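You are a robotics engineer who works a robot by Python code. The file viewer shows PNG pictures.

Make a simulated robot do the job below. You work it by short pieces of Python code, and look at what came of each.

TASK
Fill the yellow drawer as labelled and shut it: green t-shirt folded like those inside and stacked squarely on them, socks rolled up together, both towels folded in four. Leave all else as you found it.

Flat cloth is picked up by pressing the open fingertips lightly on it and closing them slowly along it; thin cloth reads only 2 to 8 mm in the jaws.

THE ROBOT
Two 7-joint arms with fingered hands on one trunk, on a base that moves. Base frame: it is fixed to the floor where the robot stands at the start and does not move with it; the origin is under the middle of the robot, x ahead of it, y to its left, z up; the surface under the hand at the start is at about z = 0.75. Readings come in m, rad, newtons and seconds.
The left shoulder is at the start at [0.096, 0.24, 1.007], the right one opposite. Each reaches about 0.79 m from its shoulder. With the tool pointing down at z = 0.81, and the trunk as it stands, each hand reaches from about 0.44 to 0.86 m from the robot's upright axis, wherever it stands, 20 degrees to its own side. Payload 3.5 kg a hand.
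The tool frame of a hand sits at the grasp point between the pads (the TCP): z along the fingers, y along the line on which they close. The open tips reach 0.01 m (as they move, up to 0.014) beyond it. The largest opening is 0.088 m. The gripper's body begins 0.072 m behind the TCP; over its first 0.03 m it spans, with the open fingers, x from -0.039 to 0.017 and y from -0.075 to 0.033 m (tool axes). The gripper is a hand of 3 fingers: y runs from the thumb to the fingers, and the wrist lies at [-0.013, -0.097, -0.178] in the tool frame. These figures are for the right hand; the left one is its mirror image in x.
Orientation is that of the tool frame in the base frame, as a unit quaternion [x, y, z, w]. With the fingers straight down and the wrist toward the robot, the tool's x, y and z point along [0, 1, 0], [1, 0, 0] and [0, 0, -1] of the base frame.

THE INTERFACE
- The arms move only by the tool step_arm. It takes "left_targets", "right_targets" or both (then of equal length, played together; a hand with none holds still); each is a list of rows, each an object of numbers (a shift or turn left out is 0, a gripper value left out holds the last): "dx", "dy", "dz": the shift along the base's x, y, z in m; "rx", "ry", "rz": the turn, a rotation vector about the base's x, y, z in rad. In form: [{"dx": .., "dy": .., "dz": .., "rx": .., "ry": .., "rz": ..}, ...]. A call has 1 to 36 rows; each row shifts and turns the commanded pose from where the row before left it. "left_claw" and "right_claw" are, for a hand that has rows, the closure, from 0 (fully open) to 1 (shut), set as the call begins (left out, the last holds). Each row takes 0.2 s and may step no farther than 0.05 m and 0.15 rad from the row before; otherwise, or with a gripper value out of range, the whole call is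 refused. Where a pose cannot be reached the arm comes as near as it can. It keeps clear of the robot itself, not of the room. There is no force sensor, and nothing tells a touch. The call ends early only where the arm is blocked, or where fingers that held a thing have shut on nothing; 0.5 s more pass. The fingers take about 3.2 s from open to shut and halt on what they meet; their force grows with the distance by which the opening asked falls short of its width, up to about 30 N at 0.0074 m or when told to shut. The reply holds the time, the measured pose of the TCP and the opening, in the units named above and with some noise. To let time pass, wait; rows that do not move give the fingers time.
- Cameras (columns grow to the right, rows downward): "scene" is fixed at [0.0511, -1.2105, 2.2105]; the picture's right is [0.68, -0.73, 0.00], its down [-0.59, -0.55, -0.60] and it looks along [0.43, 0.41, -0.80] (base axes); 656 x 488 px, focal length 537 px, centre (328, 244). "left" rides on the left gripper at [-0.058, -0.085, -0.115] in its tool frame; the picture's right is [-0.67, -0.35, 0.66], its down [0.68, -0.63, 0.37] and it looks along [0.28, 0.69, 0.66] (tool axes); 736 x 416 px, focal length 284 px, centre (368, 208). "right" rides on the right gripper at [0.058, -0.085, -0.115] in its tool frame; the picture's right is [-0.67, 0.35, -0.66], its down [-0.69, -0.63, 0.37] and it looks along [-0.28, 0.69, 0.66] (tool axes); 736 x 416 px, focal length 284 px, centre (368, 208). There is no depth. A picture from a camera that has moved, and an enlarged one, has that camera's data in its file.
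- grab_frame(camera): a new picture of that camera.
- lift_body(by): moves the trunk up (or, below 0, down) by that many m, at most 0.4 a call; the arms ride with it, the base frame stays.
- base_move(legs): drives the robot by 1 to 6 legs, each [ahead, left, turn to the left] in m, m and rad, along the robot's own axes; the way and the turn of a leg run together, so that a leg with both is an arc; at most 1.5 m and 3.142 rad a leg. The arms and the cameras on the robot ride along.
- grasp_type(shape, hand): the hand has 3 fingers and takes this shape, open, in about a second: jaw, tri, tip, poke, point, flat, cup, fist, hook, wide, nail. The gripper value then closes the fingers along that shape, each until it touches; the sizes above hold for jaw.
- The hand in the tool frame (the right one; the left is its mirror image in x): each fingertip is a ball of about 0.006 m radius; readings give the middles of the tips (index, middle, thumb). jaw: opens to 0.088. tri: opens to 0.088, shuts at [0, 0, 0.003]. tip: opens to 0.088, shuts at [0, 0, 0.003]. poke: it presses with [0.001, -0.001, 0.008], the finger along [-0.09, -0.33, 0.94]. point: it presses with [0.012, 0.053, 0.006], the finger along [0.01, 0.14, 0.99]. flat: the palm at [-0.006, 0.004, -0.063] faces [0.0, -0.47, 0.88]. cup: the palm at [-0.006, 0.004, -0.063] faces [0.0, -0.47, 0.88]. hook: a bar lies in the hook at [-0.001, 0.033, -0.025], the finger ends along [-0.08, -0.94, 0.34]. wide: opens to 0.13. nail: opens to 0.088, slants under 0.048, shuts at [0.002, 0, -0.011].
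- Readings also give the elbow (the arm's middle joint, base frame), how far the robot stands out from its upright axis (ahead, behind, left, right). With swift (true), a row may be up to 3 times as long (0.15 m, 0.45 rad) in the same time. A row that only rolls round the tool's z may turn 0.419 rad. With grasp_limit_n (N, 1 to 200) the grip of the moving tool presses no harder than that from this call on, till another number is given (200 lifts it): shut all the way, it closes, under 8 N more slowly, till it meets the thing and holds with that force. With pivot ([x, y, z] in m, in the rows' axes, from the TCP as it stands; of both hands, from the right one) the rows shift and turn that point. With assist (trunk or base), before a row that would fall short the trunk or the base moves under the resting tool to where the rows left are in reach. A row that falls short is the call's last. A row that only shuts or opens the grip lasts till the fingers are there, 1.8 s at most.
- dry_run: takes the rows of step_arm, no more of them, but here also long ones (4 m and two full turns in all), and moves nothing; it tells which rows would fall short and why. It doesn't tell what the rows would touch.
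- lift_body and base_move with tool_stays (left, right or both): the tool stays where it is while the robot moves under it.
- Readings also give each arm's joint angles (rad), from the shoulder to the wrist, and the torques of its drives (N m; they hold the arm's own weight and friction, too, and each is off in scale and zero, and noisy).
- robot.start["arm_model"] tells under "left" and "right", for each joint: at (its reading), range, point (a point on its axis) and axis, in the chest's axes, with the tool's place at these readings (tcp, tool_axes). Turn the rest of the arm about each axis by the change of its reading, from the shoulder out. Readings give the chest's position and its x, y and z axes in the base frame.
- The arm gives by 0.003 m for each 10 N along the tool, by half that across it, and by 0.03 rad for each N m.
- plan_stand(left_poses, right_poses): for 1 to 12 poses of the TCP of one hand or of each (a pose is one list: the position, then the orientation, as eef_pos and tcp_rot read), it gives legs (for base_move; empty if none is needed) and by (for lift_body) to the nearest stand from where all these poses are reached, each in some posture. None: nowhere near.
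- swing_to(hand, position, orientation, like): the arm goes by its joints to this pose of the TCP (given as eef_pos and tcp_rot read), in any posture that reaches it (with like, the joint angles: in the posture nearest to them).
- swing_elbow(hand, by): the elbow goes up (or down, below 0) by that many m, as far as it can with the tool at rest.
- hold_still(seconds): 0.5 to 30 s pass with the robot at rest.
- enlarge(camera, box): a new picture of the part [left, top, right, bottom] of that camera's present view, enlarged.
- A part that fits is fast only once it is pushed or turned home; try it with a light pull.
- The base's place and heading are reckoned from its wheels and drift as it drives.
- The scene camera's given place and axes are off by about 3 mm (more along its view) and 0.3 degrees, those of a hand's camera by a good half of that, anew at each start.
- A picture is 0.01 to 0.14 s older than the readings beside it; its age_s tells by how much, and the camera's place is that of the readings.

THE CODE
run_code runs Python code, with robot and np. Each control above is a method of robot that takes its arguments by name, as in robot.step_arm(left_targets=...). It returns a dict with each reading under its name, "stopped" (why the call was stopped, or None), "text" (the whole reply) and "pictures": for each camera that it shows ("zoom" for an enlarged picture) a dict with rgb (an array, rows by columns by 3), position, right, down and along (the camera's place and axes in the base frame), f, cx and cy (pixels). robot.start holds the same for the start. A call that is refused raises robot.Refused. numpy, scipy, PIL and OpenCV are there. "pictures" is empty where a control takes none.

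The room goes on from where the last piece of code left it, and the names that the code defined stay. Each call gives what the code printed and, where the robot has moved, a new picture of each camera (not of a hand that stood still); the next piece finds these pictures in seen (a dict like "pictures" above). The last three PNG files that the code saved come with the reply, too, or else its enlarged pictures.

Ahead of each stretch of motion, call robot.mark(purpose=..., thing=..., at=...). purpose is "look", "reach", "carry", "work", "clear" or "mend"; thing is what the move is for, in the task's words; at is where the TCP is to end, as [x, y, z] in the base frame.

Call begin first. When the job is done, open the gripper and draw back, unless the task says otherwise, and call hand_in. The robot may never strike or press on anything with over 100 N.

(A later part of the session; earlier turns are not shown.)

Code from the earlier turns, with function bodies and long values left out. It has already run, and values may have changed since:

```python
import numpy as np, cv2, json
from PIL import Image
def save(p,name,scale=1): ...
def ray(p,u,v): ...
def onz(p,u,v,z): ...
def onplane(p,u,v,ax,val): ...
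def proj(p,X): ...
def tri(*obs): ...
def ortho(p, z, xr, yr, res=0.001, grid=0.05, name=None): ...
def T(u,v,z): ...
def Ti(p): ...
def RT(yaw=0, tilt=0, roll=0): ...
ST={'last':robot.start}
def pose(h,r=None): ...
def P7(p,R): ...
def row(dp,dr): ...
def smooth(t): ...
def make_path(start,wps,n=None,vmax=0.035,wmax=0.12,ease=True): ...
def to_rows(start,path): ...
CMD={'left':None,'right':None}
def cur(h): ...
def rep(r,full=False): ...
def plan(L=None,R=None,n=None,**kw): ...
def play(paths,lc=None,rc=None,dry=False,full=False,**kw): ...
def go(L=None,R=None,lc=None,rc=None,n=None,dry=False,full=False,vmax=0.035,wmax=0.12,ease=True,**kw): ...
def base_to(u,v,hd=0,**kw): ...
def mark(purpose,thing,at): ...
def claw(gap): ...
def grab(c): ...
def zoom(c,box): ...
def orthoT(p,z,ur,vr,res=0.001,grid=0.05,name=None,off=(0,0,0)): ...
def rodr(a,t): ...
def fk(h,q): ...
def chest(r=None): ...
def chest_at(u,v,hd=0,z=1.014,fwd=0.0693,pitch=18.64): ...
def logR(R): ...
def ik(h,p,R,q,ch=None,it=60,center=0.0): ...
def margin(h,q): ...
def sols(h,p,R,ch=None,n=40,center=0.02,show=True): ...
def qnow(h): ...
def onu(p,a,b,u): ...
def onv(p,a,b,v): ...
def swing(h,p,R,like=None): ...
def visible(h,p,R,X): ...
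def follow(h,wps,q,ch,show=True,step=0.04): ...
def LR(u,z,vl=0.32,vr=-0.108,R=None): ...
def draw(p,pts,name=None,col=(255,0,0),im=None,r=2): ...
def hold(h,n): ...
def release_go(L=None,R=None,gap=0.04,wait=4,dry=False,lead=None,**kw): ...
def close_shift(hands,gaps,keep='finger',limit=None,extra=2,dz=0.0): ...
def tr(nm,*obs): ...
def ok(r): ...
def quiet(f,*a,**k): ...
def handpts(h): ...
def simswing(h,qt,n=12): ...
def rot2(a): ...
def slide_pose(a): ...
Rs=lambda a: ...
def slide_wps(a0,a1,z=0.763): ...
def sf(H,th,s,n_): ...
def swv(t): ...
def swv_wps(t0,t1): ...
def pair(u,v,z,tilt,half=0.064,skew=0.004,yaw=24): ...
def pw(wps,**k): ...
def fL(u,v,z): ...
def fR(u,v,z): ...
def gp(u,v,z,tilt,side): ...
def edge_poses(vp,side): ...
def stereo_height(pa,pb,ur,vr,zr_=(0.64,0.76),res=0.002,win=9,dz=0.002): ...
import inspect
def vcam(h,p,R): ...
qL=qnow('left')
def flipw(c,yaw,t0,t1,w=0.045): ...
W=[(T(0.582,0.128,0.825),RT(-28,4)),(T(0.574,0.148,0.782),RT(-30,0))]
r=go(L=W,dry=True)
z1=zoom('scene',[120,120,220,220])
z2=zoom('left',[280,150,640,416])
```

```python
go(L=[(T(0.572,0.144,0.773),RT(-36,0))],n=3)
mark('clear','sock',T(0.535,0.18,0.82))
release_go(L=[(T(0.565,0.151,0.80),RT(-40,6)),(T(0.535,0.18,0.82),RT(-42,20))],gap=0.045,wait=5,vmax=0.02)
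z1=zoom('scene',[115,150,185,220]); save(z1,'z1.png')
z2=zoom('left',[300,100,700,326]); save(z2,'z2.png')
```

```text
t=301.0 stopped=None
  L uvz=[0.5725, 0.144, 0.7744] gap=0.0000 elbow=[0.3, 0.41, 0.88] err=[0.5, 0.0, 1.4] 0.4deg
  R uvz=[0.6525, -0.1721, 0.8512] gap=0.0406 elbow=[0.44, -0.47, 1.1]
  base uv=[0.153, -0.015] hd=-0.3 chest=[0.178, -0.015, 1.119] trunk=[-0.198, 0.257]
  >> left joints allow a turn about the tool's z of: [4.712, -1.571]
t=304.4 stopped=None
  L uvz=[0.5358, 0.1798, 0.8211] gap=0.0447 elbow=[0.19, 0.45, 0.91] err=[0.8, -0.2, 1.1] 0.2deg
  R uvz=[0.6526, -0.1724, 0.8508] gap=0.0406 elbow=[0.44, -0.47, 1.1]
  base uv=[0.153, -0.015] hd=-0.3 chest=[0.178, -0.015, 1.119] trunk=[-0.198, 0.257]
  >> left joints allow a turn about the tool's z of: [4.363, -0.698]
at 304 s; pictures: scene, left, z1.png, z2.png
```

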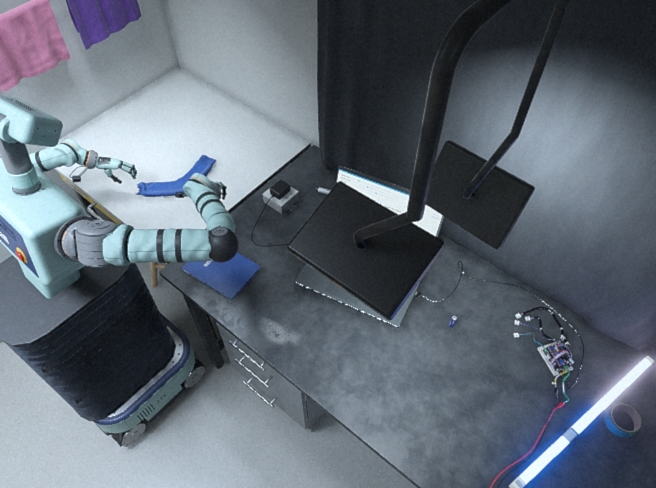

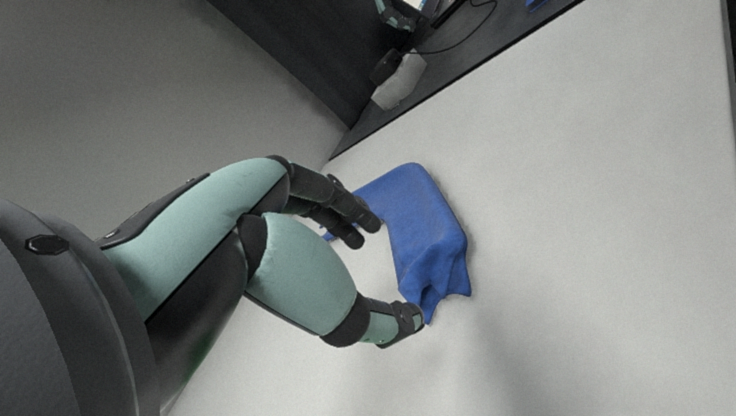

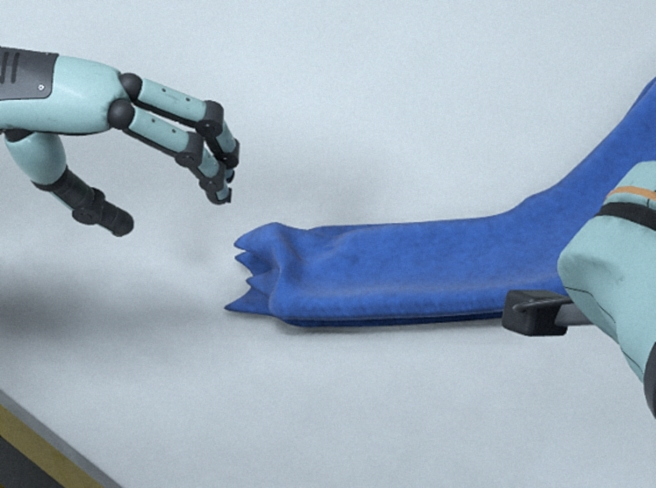

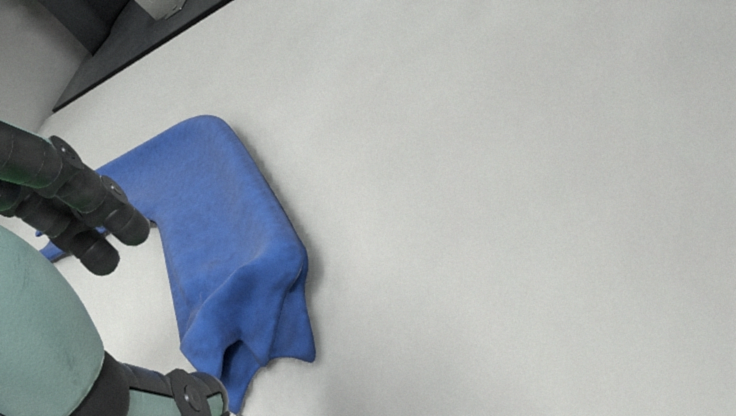

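```python
tr('A hornR',(z1,224,309),(z2,314,361))
tr('B hornR',(z1,246,282),(z2,262,364))
tr('B shoulderR',(z1,277,308),(z2,302,262))
tr('B shoulderL',(z1,274,224),(z2,181,347))
lp=seen['left']
z3=zoom('left',[380,200,520,340]); save(z3,'z3.png')
im=orthoT(z1,0.76,(0.48,0.75),(0.0,0.27),res=0.0005,grid=0.02,name='o.png')
im=orthoT(lp,0.76,(0.48,0.75),(0.0,0.27),res=0.0005,grid=0.02,name='o2.png')
```

```text
A hornR [0.5335 0.166  0.7519] [0.0002, 0.0002]
B hornR [0.5527 0.1712 0.7539] [0.0005, 0.0005]
B shoulderR [0.5451 0.133  0.7633] [0.0024, 0.0024]
B shoulderL [0.5806 0.1762 0.7707] [0.0002, 0.0002]
at 304 s; pictures: z3.png, o.png, o2.png
```

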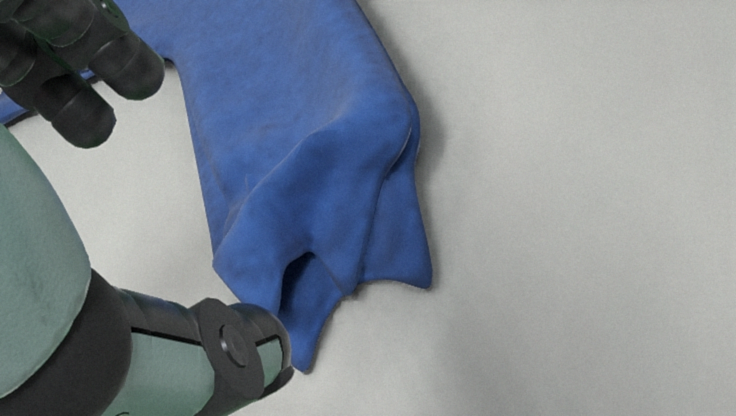

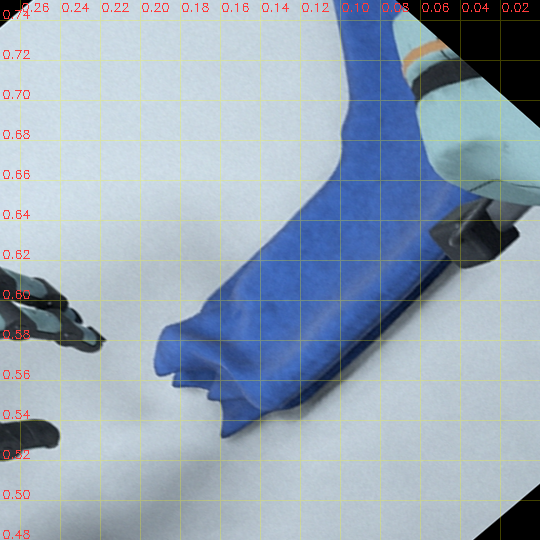

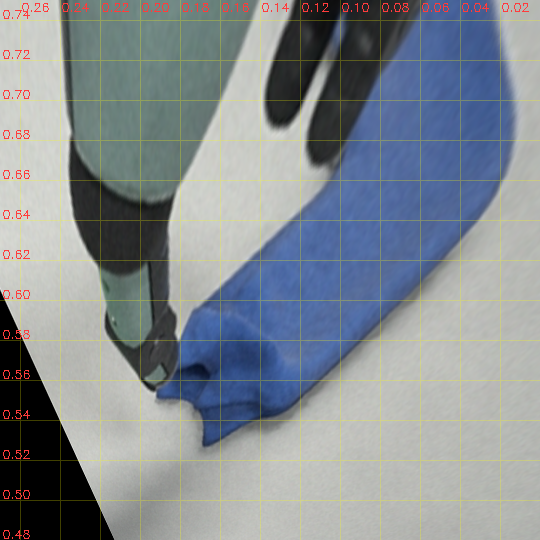

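```python
S0=np.array([0.551,0.170]);SY=-42
def SP(s,z,t,lat=0.0,yaw=None,o=None):
    yaw=SY if yaw is None else yaw;o=S0 if o is None else o
    d=np.array([np.cos(np.radians(yaw)),np.sin(np.radians(yaw))]);n=np.array([-d[1],d[0]])
    return (T(*(o+d*s+n*lat),z),RT(yaw,t))
W=[SP(0.02,0.79,8),SP(0.024,0.7612,4)]
r=go(L=W+[SP(0.04,0.7612,4),SP(0.045,0.785,-10),SP(0.07,0.80,-32),SP(0.10,0.783,-50),SP(0.135,0.815,-50)],dry=True)
mark('reach','socks',W[-1][0])
if ok(r): go(L=W,lc=claw(0.033),vmax=0.015,full=True)
z2=zoom('left',[280,170,560,328]); save(z2,'z2.png')
z1=zoom('scene',[120,160,180,215]); save(z1,'z1.png')
```

```text
dry 15 rows: every row is in reach
left fingertips at the last pose, as now bent (base frame): [[0.656, 0.1, 0.792], [0.666, 0.112, 0.792], [0.63, 0.127, 0.837]]
t=306.0 stopped=None
  L uvz=[0.5689, 0.1534, 0.7626] gap=0.0341 elbow=[0.28, 0.42, 0.89] err=[0.0, -0.5, 1.4] 0.2deg
    q=[0.253, 0.757, -0.401, 2.166, 1.068, -1.29, 0.398] tau=[5.05, 4.85, 3.87, 3.88, 0.03, 0.32, -0.02]
  R uvz=[0.6521, -0.1725, 0.8511] gap=0.0406 elbow=[0.44, -0.47, 1.1]
    q=[1.285, 1.178, -1.312, 2.084, 1.119, -1.086, 1.306] tau=[11.16, 4.68, 6.04, 1.28, -0.18, 0.16, -0.04]
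  base uv=[0.153, -0.015] hd=-0.4 chest=[0.178, -0.015, 1.119] trunk=[-0.198, 0.257]
  >> left joints allow a turn about the tool's z of: [4.538, -1.571]
at 306 s; pictures: scene, left, z2.png, z1.png
```

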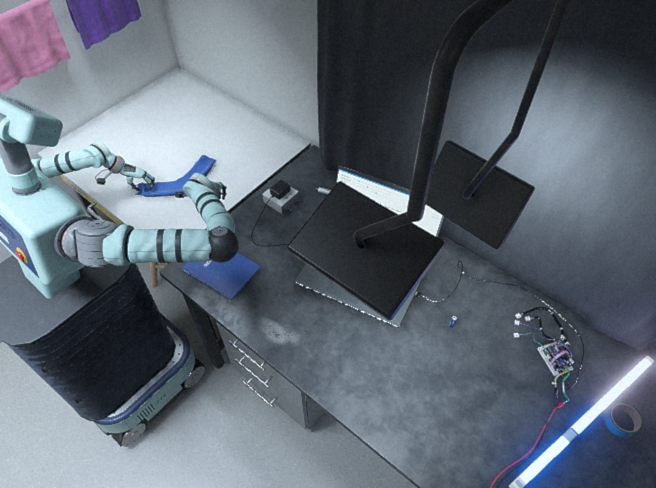

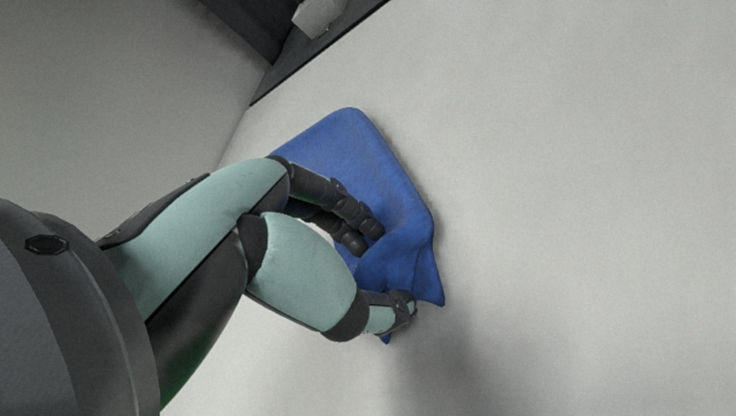

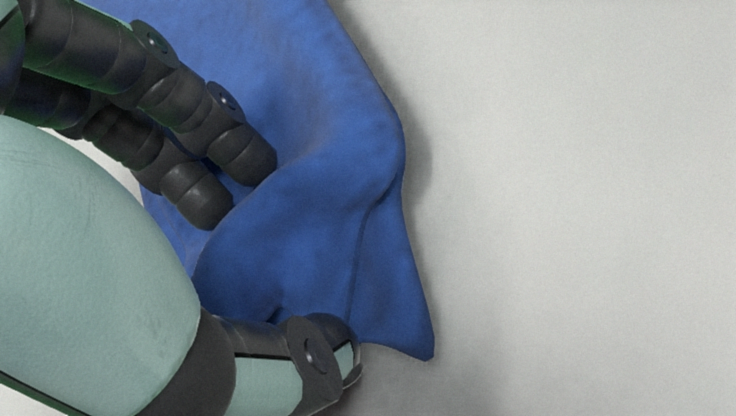

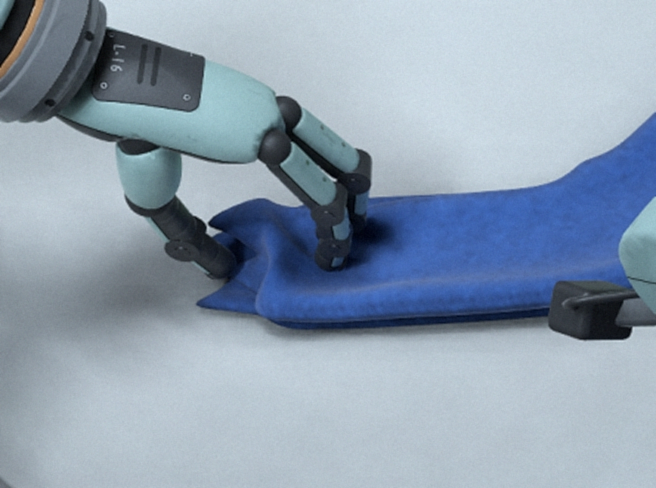

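```python
close_shift(['left'],[0.033],keep='finger',limit=14)
mark('work','socks',SP(0.10,0.783,-50)[0])
go(L=[SP(0.044,0.785,-10),SP(0.058,0.797,-24)],vmax=0.012,full=True)
z2=zoom('left',[280,170,560,328]); save(z2,'z2.png')
z1=zoom('scene',[120,155,185,215]); save(z1,'z1.png')
```

```text
t=308.3 stopped=None
  L uvz=[0.5812, 0.1425, 0.7636] gap=0.0000 elbow=[0.29, 0.41, 0.88] err=[0.1, -0.4, 2.4] 0.1deg
  R uvz=[0.6521, -0.1727, 0.8509] gap=0.0406 elbow=[0.44, -0.47, 1.1]
  base uv=[0.153, -0.015] hd=-0.4 chest=[0.177, -0.015, 1.119] trunk=[-0.198, 0.257]
  >> left joints allow a turn about the tool's z of: [4.538, -1.571]
  tips left [[-0.0044, 0.0032, 0.0045], [0.0097, 0.0021, 0.0038], [-0.0004, -0.0109, 0.0033]]
t=310.0 stopped=None
  L uvz=[0.5945, 0.1306, 0.7986] gap=0.0000 elbow=[0.42, 0.38, 0.94] err=[0.4, -0.6, 1.6] 0.1deg
    q=[0.799, 0.723, -0.674, 1.934, 1.574, -1.99, 0.937] tau=[10.31, 3.89, 5.11, 3.47, -0.15, 0.04, 0.02]
  R uvz=[0.6523, -0.1728, 0.851] gap=0.0406 elbow=[0.44, -0.47, 1.1]
    q=[1.285, 1.18, -1.312, 2.087, 1.117, -1.087, 1.307] tau=[10.98, 5.47, 6.2, 1.29, -0.22, 0.17, 0.02]
  base uv=[0.153, -0.015] hd=-0.3 chest=[0.179, -0.016, 1.119] trunk=[-0.198, 0.257]
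  >> left joints allow a turn about the tool's z of: [1.745, -2.094]
at 310 s; pictures: scene, left, z2.png, z1.png
```

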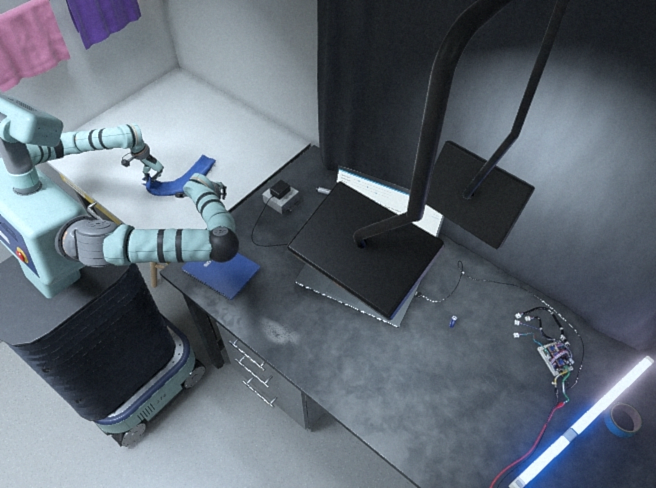

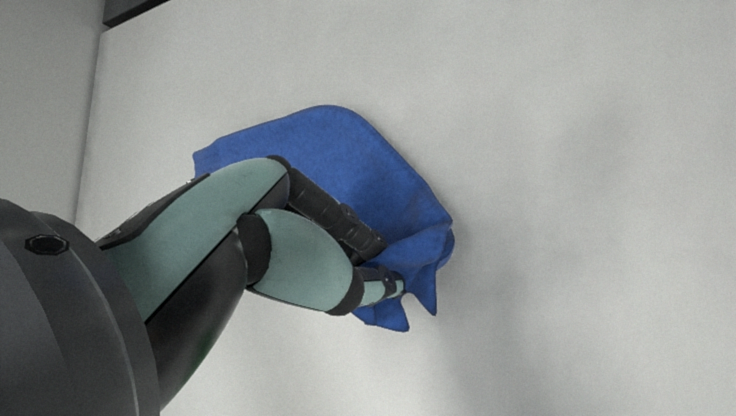

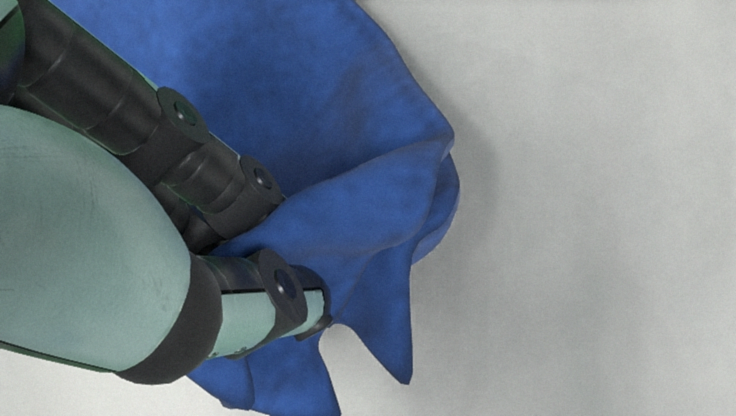

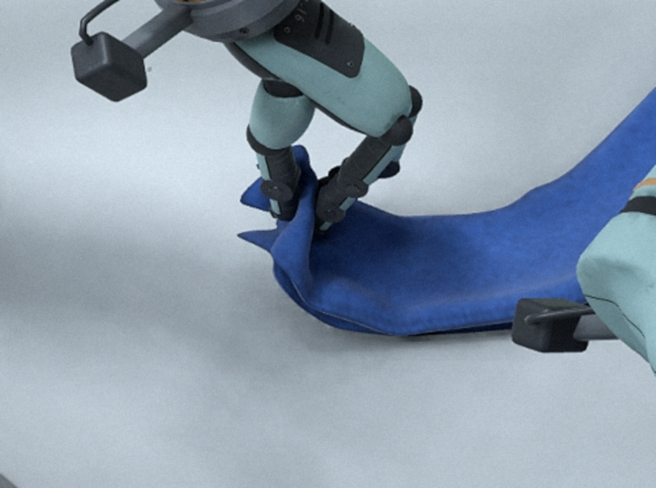

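```python
o0=orthoT(seen['scene'],0.757,(0.5,0.92),(-0.05,0.25),res=0.001,grid=0.05)
go(L=[SP(0.08,0.797,-42),SP(0.10,0.783,-54)],vmax=0.012,full=True)
z1=zoom('scene',[130,140,230,215]); save(z1,'z1.png')
o1=orthoT(seen['scene'] if False else z1,0.757,(0.5,0.92),(-0.05,0.25),res=0.001,grid=0.05)
Image.fromarray(np.hstack([o0,o1])).save('o.png')
z2=zoom('right',[0,0,360,203]); save(z2,'z2.png')
```

```text
t=311.7 stopped=None
  L uvz=[0.6254, 0.1021, 0.7842] gap=0.0000 elbow=[0.5, 0.27, 0.99] err=[0.1, -1.0, 1.2] 0.1deg
    q=[1.203, 0.452, -1.004, 1.239, 1.993, -2.32, 1.061] tau=[14.23, 3.42, 5.02, 2.86, -0.04, 0.01, -0.05]
  R uvz=[0.6521, -0.1729, 0.8511] gap=0.0406 elbow=[0.44, -0.47, 1.1]
    q=[1.283, 1.18, -1.312, 2.089, 1.117, -1.087, 1.309] tau=[10.93, 4.94, 6.04, 1.39, -0.24, 0.13, -0.02]
  base uv=[0.153, -0.015] hd=-0.3 chest=[0.179, -0.016, 1.119] trunk=[-0.198, 0.257]
  >> left joints allow a turn about the tool's z of: [1.047, -1.745]
at 312 s; pictures: scene, left, z1.png, o.png, z2.png
```

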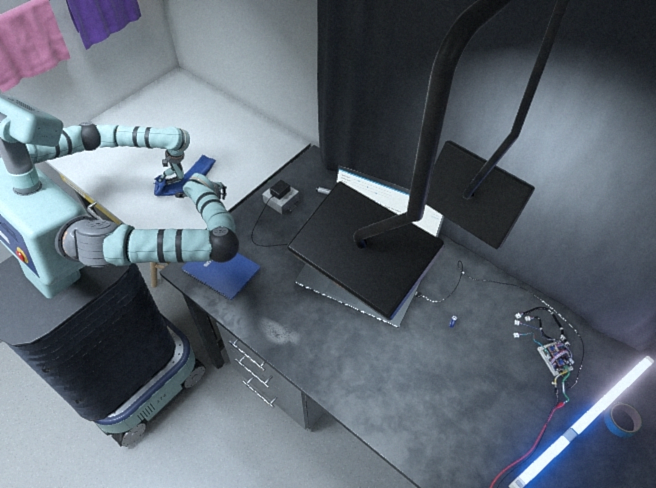

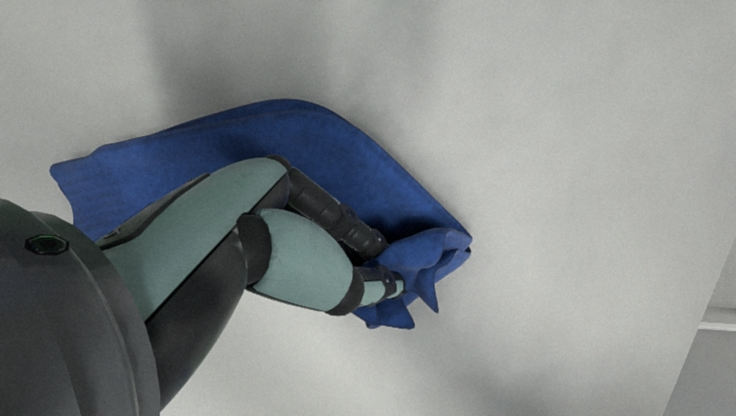

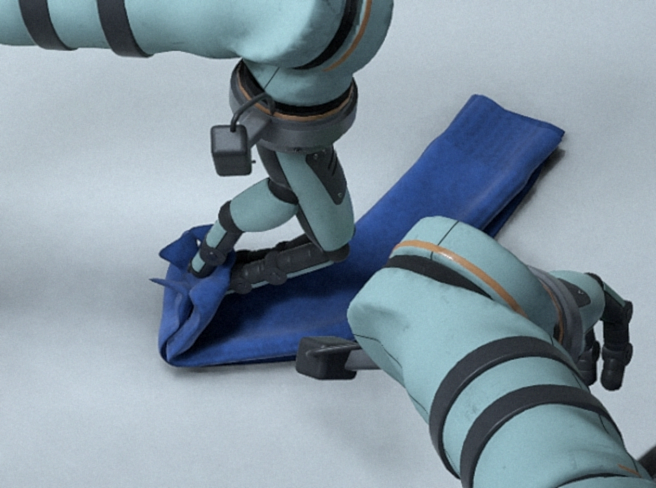

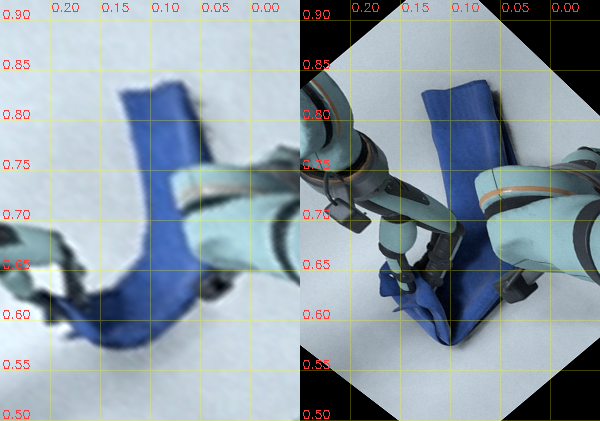

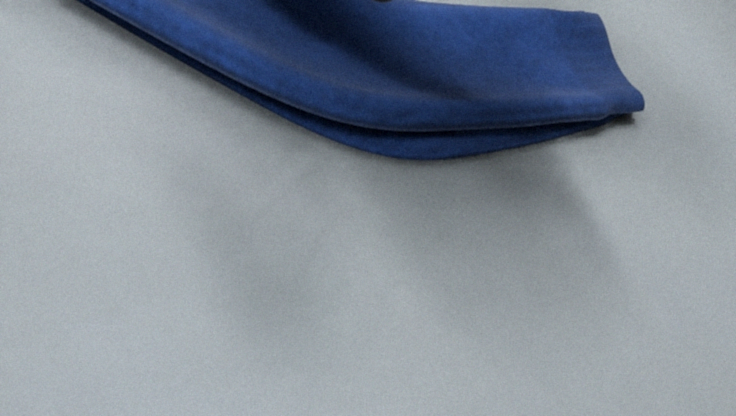

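```python
def byTip(which,s,z,t,gap,**k):
    """pose from the wanted place (s,z) of the thumb's or the fingers' ball"""
    a=np.radians(t);y=np.array([np.cos(a),np.sin(a)]);zz=np.array([np.sin(a),-np.cos(a)])
    off=(-(gap/2+0.0065) if which=='thumb' else gap/2+0.006)*y+0.003*zz
    return SP(s-off[0],z-off[1],t,**k)
path=[SP(0.104,0.782,-54)]
for a,(s,z) in zip(np.linspace(0,1,8)[1:],[(0.096,0.788),(0.097,0.787),(0.098,0.786),(0.099,0.785),(0.10,0.783),(0.10,0.780),(0.10,0.778)]):
    path.append(byTip('thumb',s,z,-54+46*a,min(0.032,0.004+0.036*a)))
r=play({'left':path},dry=True)
if ok(r): play({'left':path},lc=claw(0.032),full=True)
z1=zoom('scene',[140,155,200,205]); save(z1,'z1.png')
z2=zoom('left',[280,170,560,328]); save(z2,'z2.png')
```

```text
dry 8 rows: every row is in reach
left fingertips at the last pose, as now bent (base frame): [[0.636, 0.118, 0.775], [0.643, 0.131, 0.775], [0.629, 0.13, 0.777]]
t=313.8 stopped=None
  L uvz=[0.6428, 0.0873, 0.779] gap=0.0325 elbow=[0.41, 0.36, 0.91] err=[0.6, -0.6, 1.2] 0.2deg
    q=[0.731, 0.614, -0.63, 1.841, 1.225, -1.604, 0.668] tau=[10.42, 3.84, 4.54, 3.69, -0.13, 0.26, -0.01]
  R uvz=[0.6522, -0.1727, 0.851] gap=0.0406 elbow=[0.44, -0.47, 1.1]
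    q=[1.283, 1.178, -1.312, 2.086, 1.117, -1.086, 1.306] tau=[11.55, 4.4, 6.26, 1.26, -0.23, 0.1, -0.01]
  base uv=[0.153, -0.015] hd=-0.4 chest=[0.178, -0.015, 1.12] trunk=[-0.198, 0.257]
  >> left joints allow a turn about the tool's z of: [4.538, -1.745]
at 314 s; pictures: scene, left, z1.png, z2.png
```

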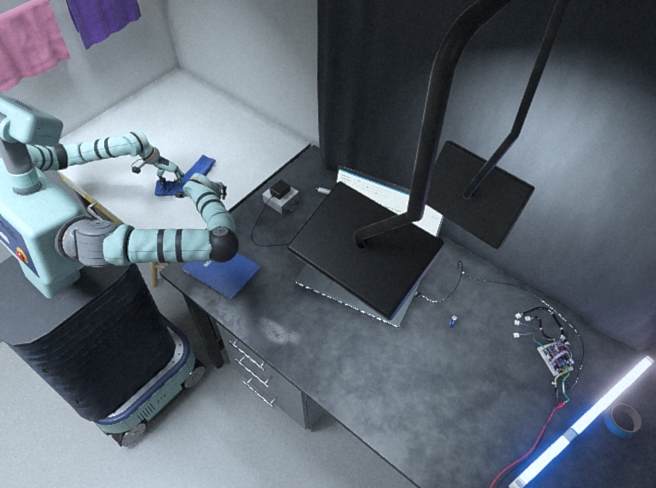

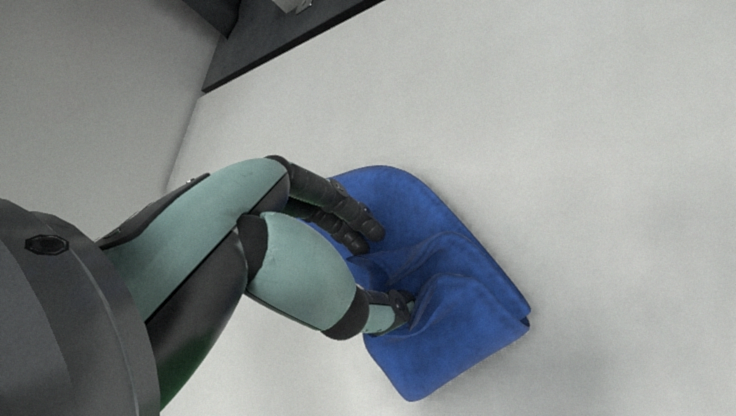

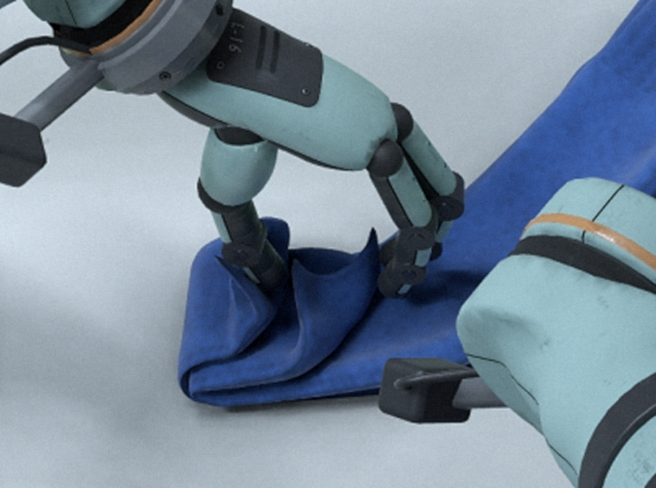

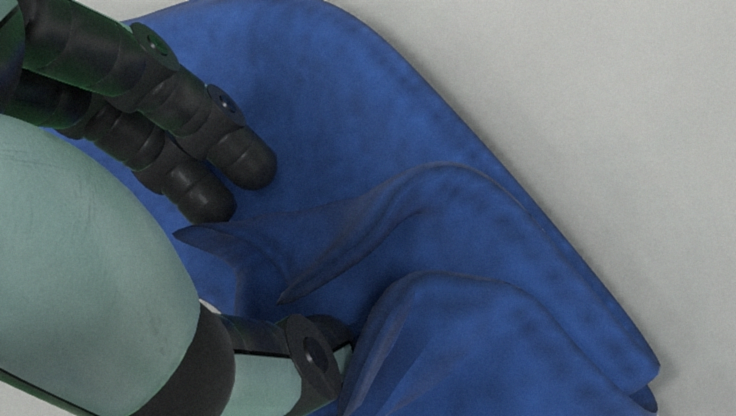

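```python
def toS(p,o=None,yaw=None):
    yaw=SY if yaw is None else yaw;o=S0 if o is None else o
    d=np.array([np.cos(np.radians(yaw)),np.sin(np.radians(yaw))]);n=np.array([-d[1],d[0]]);q=np.array(p[:2])-o
    return np.round([q@d,q@n,p[2]],4)
lp=seen['left']
print(toS(tr('foldR',(z1,184,392),(lp,529,322))),toS(Ti(onz(lp,410,400,0.762))))
mark('reach','socks',SP(0.07,0.768,25)[0])
W=[byTip('thumb',0.10,0.80,-4,0.032),byTip('thumb',0.075,0.805,12,0.032),byTip('thumb',0.052,0.785,24,0.032)]
r=go(L=W,dry=True)
if ok(r): go(L=W,vmax=0.02,full=True)
z1=zoom('scene',[135,155,195,205]); save(z1,'z1.png')
z2=zoom('left',[280,150,600,331]); save(z2,'z2.png')
```

```text
foldR [0.5747 0.0989 0.7608] [0.0, 0.0]
[ 0.0652 -0.037   0.7608] [0.0663 0.0318 0.762 ]
dry 6 rows: every row is in reach
left fingertips at the last pose, as now bent (base frame): [[0.61, 0.137, 0.804], [0.619, 0.148, 0.804], [0.581, 0.167, 0.786]]
t=315.9 stopped=None
  L uvz=[0.6039, 0.1219, 0.7981] gap=0.0325 elbow=[0.26, 0.41, 0.88] err=[-0.1, -0.3, 1.2] 0.1deg
    q=[0.208, 0.712, -0.372, 2.145, 0.934, -0.862, 0.197] tau=[5.57, 4.04, 3.68, 4.38, 0.03, 0.37, 0.08]
  R uvz=[0.6522, -0.1724, 0.8511] gap=0.0406 elbow=[0.44, -0.47, 1.1]
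    q=[1.283, 1.178, -1.312, 2.084, 1.117, -1.084, 1.304] tau=[11.29, 4.32, 5.96, 1.13, -0.25, 0.12, -0.04]
  base uv=[0.153, -0.015] hd=-0.4 chest=[0.177, -0.015, 1.119] trunk=[-0.198, 0.257]
  >> left joints allow a turn about the tool's z of: [5.585, -1.047]
at 316 s; pictures: scene, left, z1.png, z2.png
```

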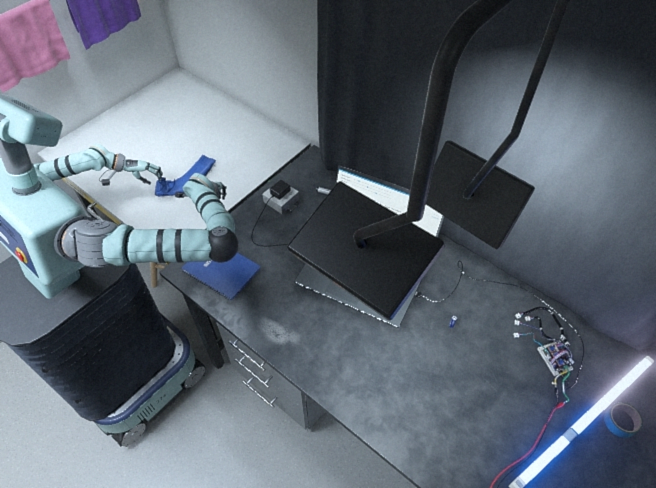

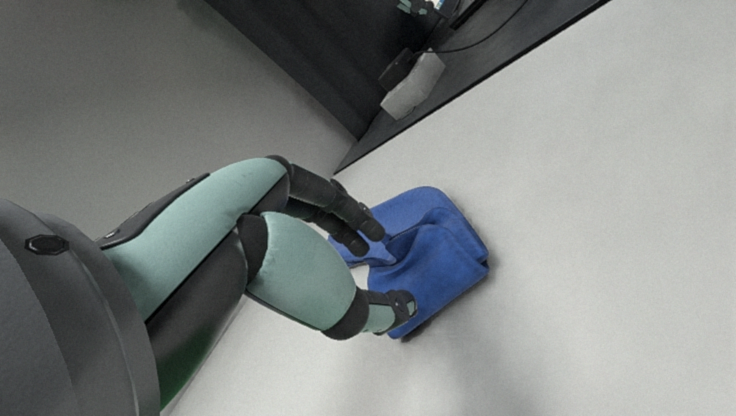

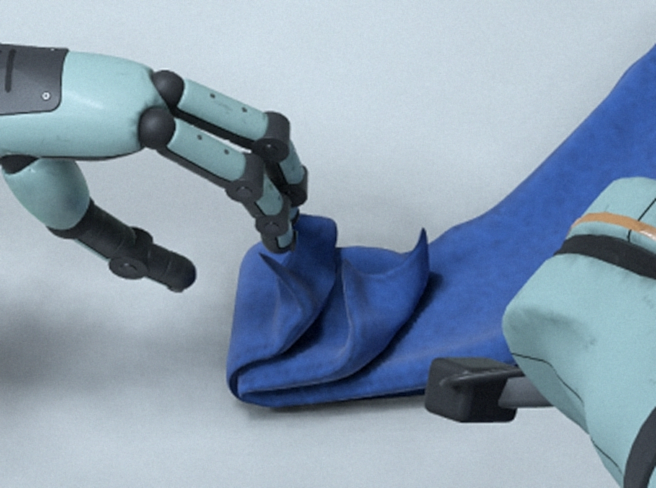

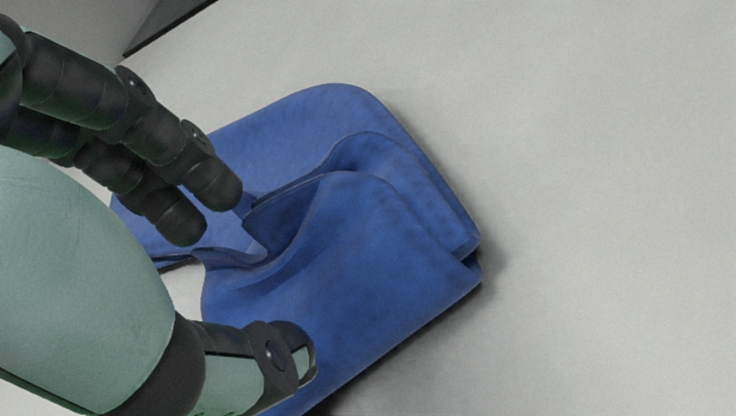

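```python
def tips2pose(th,fi,**k):
    th=np.array(th);fi=np.array(fi);d=fi-th;t=np.degrees(np.arctan2(d[1],d[0]));gap=np.linalg.norm(d)-0.0125
    return byTip('thumb',th[0],th[1],t,gap,**k),t,gap
def scoop(s_th,s_f,zf,gap0,tmax=34,zt=0.7562,gmin=0.006,extra=2,**k):
    """thumb slides along the table, fingers stay"""
    path=[];n=int(np.ceil((gap0-gmin)/0.0055))
    for i in range(1,n+1):
        gp=max(gmin,gap0-0.0055*i);D=gp+0.0125
        t=min(tmax,np.degrees(np.arcsin(min(1,(zf-zt)/D))))
        path.append(byTip('thumb',s_f-D*np.cos(np.radians(t)),zt,t,gp,**k))
    return path+[path[-1]]*extra
p0,t0,g0=tips2pose((0.051,0.7562),(0.094,0.768),lat=-0.002);print(t0,g0)
sc=scoop(0.051,0.094,0.769,0.032,lat=-0.002)
FW=[SP(0.092,0.788,10,lat=-0.002),SP(0.112,0.80,-24,lat=-0.002),SP(0.138,0.788,-54,lat=-0.002)]
r=go(L=[p0,sc[-1]]+FW,dry=True)
go(L=[p0],vmax=0.012)
play({'left':sc},lc=1,grasp_limit_n=14,full=True)
print(ST['last']['left_fingertips'])
z1=zoom('scene',[135,155,195,205]); save(z1,'z1.png')
z2=zoom('left',[280,150,600,331]); save(z2,'z2.png')
```

```text
15.345277211670009 0.03208968490581651
dry 20 rows: every row is in reach
left fingertips at the last pose, as now bent (base frame): [[0.653, 0.1, 0.769], [0.662, 0.111, 0.769], [0.636, 0.12, 0.806]]
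t=317.2 stopped=None
  L uvz=[0.6033, 0.1203, 0.7664] gap=0.0328 elbow=[0.28, 0.4, 0.88] err=[0.1, -0.1, 1.3] 0.1deg
  R uvz=[0.6522, -0.1725, 0.851] gap=0.0406 elbow=[0.44, -0.47, 1.1]
  base uv=[0.153, -0.015] hd=-0.3 chest=[0.178, -0.015, 1.119] trunk=[-0.198, 0.257]
  >> left joints allow a turn about the tool's z of: [5.585, -1.222]
t=319.1 stopped=None
  L uvz=[0.6126, 0.1118, 0.7667] gap=0.0000 elbow=[0.25, 0.41, 0.87] err=[-0.1, 0.0, 2.7] 0.2deg
    q=[0.162, 0.693, -0.457, 1.993, 0.895, -0.438, -0.091] tau=[2.75, 4.37, 2.66, 3.02, -0.15, -0.28, -0.06]
  R uvz=[0.6521, -0.1727, 0.8509] gap=0.0406 elbow=[0.44, -0.47, 1.1]
    q=[1.283, 1.176, -1.312, 2.082, 1.117, -1.084, 1.304] tau=[11.27, 4.74, 6.4, 1.34, -0.24, 0.07, -0.01]
  base uv=[0.153, -0.015] hd=-0.4 chest=[0.177, -0.015, 1.119] trunk=[-0.198, 0.257]
  >> left joints allow a turn about the tool's z of: [0.349, -0.698]
[[-0.0061, 0.0055, 0.0045], [0.0096, 0.0041, 0.005], [-0.0002, -0.0112, 0.0035]]
at 319 s; pictures: scene, left, z1.png, z2.png
```

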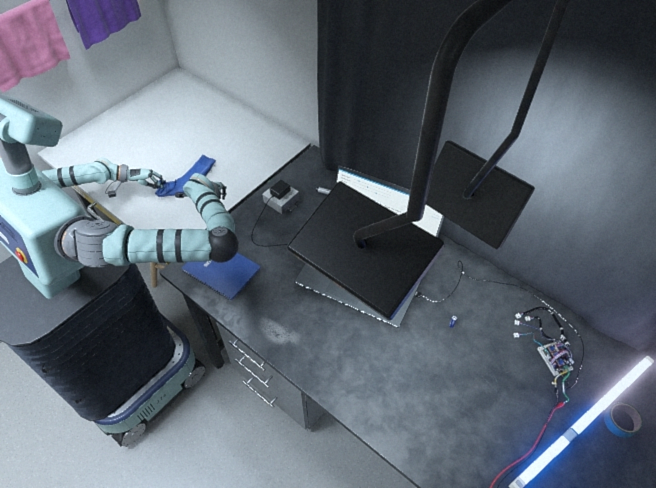

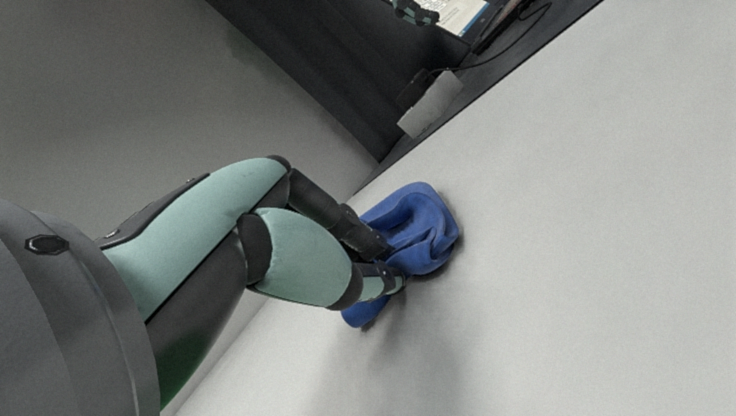

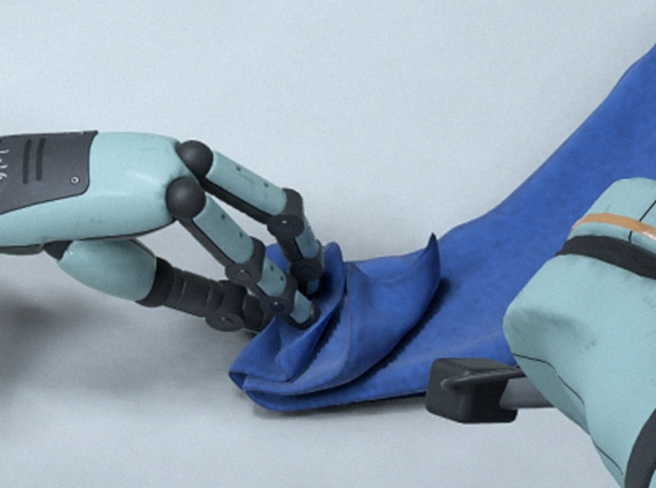

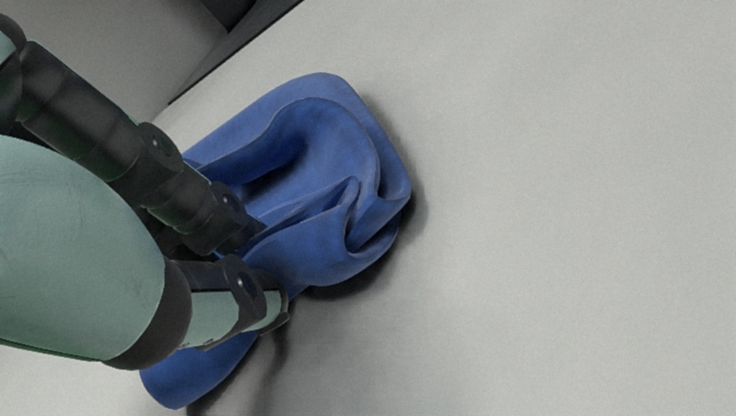

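```python
mark('work','socks',FW[-1][0])
go(L=FW[:1]+[SP(0.106,0.80,-18,lat=-0.002)],vmax=0.012,full=True)
z1=zoom('scene',[135,150,205,205]); save(z1,'z1.png')
z2=zoom('left',[280,150,600,331]); save(z2,'z2.png')
```

```text
t=321.7 stopped=None
  L uvz=[0.6291, 0.0973, 0.8011] gap=0.0000 elbow=[0.43, 0.35, 0.93] err=[0.6, -0.3, 1.1] 0.4deg
    q=[0.841, 0.634, -0.663, 1.838, 1.454, -1.876, 0.852] tau=[11.09, 3.88, 4.89, 3.85, -0.13, 0.19, -0.05]
  R uvz=[0.6523, -0.1729, 0.851] gap=0.0406 elbow=[0.44, -0.47, 1.1]
    q=[1.285, 1.18, -1.312, 2.089, 1.117, -1.087, 1.307] tau=[10.97, 5.35, 6.32, 1.77, -0.26, 0.1, -0.03]
  base uv=[0.153, -0.015] hd=-0.3 chest=[0.179, -0.016, 1.119] trunk=[-0.198, 0.257]
  >> left joints allow a turn about the tool's z of: [1.92, -1.047]
at 322 s; pictures: scene, left, z1.png, z2.png
```

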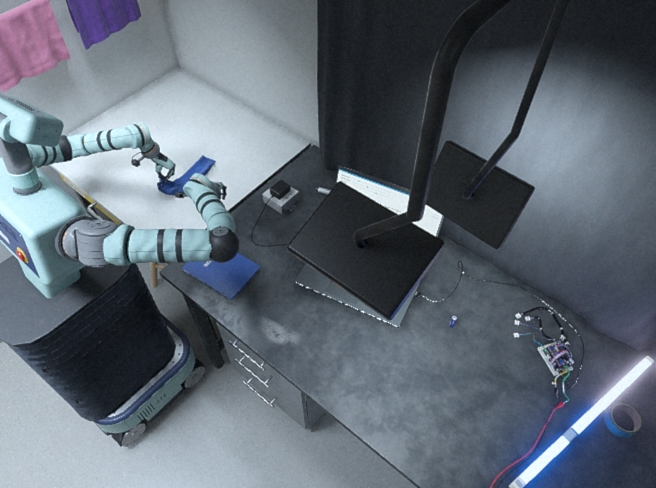

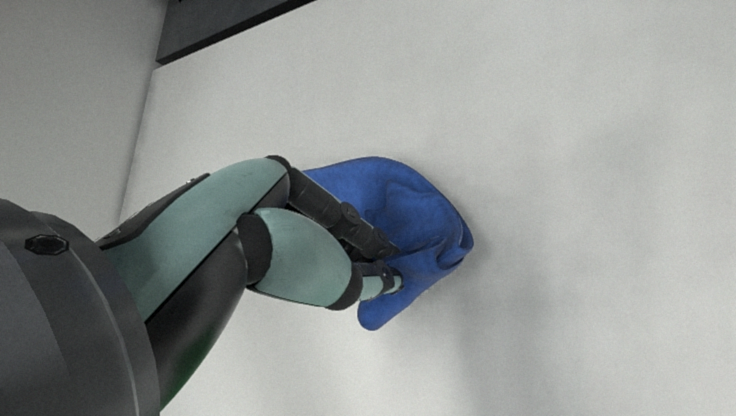

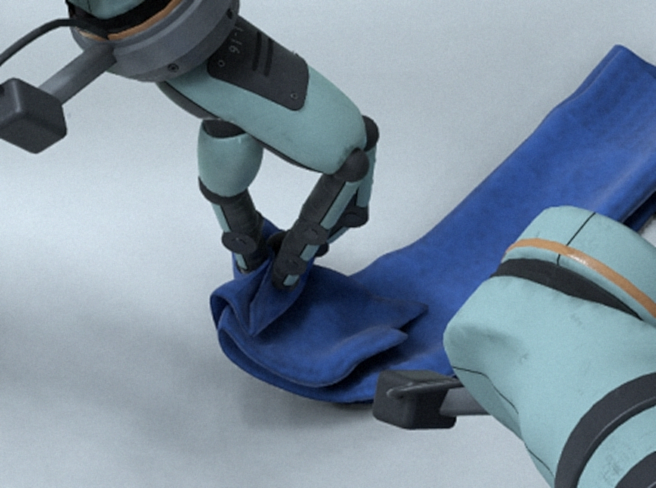

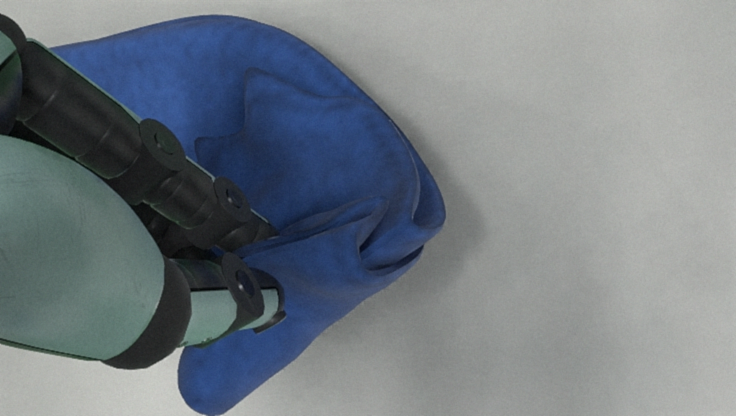

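```python
def letgo(s0,z0,t0=-54,gap=0.032,t1=-8,drop=0.008,**k):
    """from TCP (s0,z0,t0): fingers swing out forward, thumb lays the bundle down"""
    a=np.radians(t0);th=np.array([s0,z0])-0.011*np.array([np.cos(a),np.sin(a)])+0.003*np.array([np.sin(a),-np.cos(a)])
    path=[]
    for f in np.linspace(0,1,8)[1:]:
        path.append(byTip('thumb',th[0]+0.005*f,th[1]-drop*f**1.5,t0+(t1-t0)*f,min(gap,0.009+0.036*f),**k))
    return path
FW=[SP(0.125,0.80,-38,lat=-0.002),SP(0.142,0.79,-54,lat=-0.002)]
lg=letgo(0.142,0.79,lat=-0.002)
r=go(L=FW+[lg[-1]],dry=True)
if ok(r):
    go(L=FW,vmax=0.012,full=True)
    z0=zoom('scene',[145,150,215,205]); save(z0,'z0.png')
    play({'left':lg},lc=claw(0.032))
z1=zoom('scene',[145,150,215,205]); save(z1,'z1.png')
z2=zoom('left',[280,150,600,331]); save(z2,'z2.png')
```

```text
dry 14 rows: every row is in reach
left fingertips at the last pose, as now bent (base frame): [[0.663, 0.09, 0.785], [0.672, 0.102, 0.787], [0.658, 0.102, 0.788]]
t=324.1 stopped=None
  L uvz=[0.6554, 0.0738, 0.791] gap=0.0000 elbow=[0.51, 0.22, 1.0] err=[0.2, 0.3, 1.0] 0.3deg
    q=[1.285, 0.309, -0.96, 0.983, 1.925, -2.307, 0.944] tau=[15.21, 2.94, 4.21, 2.84, -0.01, -0.14, -0.02]
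  R uvz=[0.6523, -0.1733, 0.8509] gap=0.0406 elbow=[0.44, -0.47, 1.1]
    q=[1.285, 1.18, -1.311, 2.089, 1.117, -1.087, 1.309] tau=[11.19, 5.29, 5.96, 1.39, -0.21, 0.12, 0.02]
  base uv=[0.153, -0.015] hd=-0.4 chest=[0.179, -0.016, 1.119] trunk=[-0.198, 0.257]
  >> left joints allow a turn about the tool's z of: [0.524, -1.396]
t=327.1 stopped=None
  L uvz=[0.6691, 0.0611, 0.7901] gap=0.0330 elbow=[0.44, 0.33, 0.92] err=[-0.1, 0.2, 1.1] 0.4deg
  R uvz=[0.6523, -0.1728, 0.851] gap=0.0406 elbow=[0.44, -0.47, 1.1]
  base uv=[0.153, -0.015] hd=-0.3 chest=[0.178, -0.016, 1.12] trunk=[-0.198, 0.257]
  >> left joints allow a turn about the tool's z of: [2.094, -1.745]
at 327 s; pictures: scene, left, z0.png, z1.png, z2.png
```

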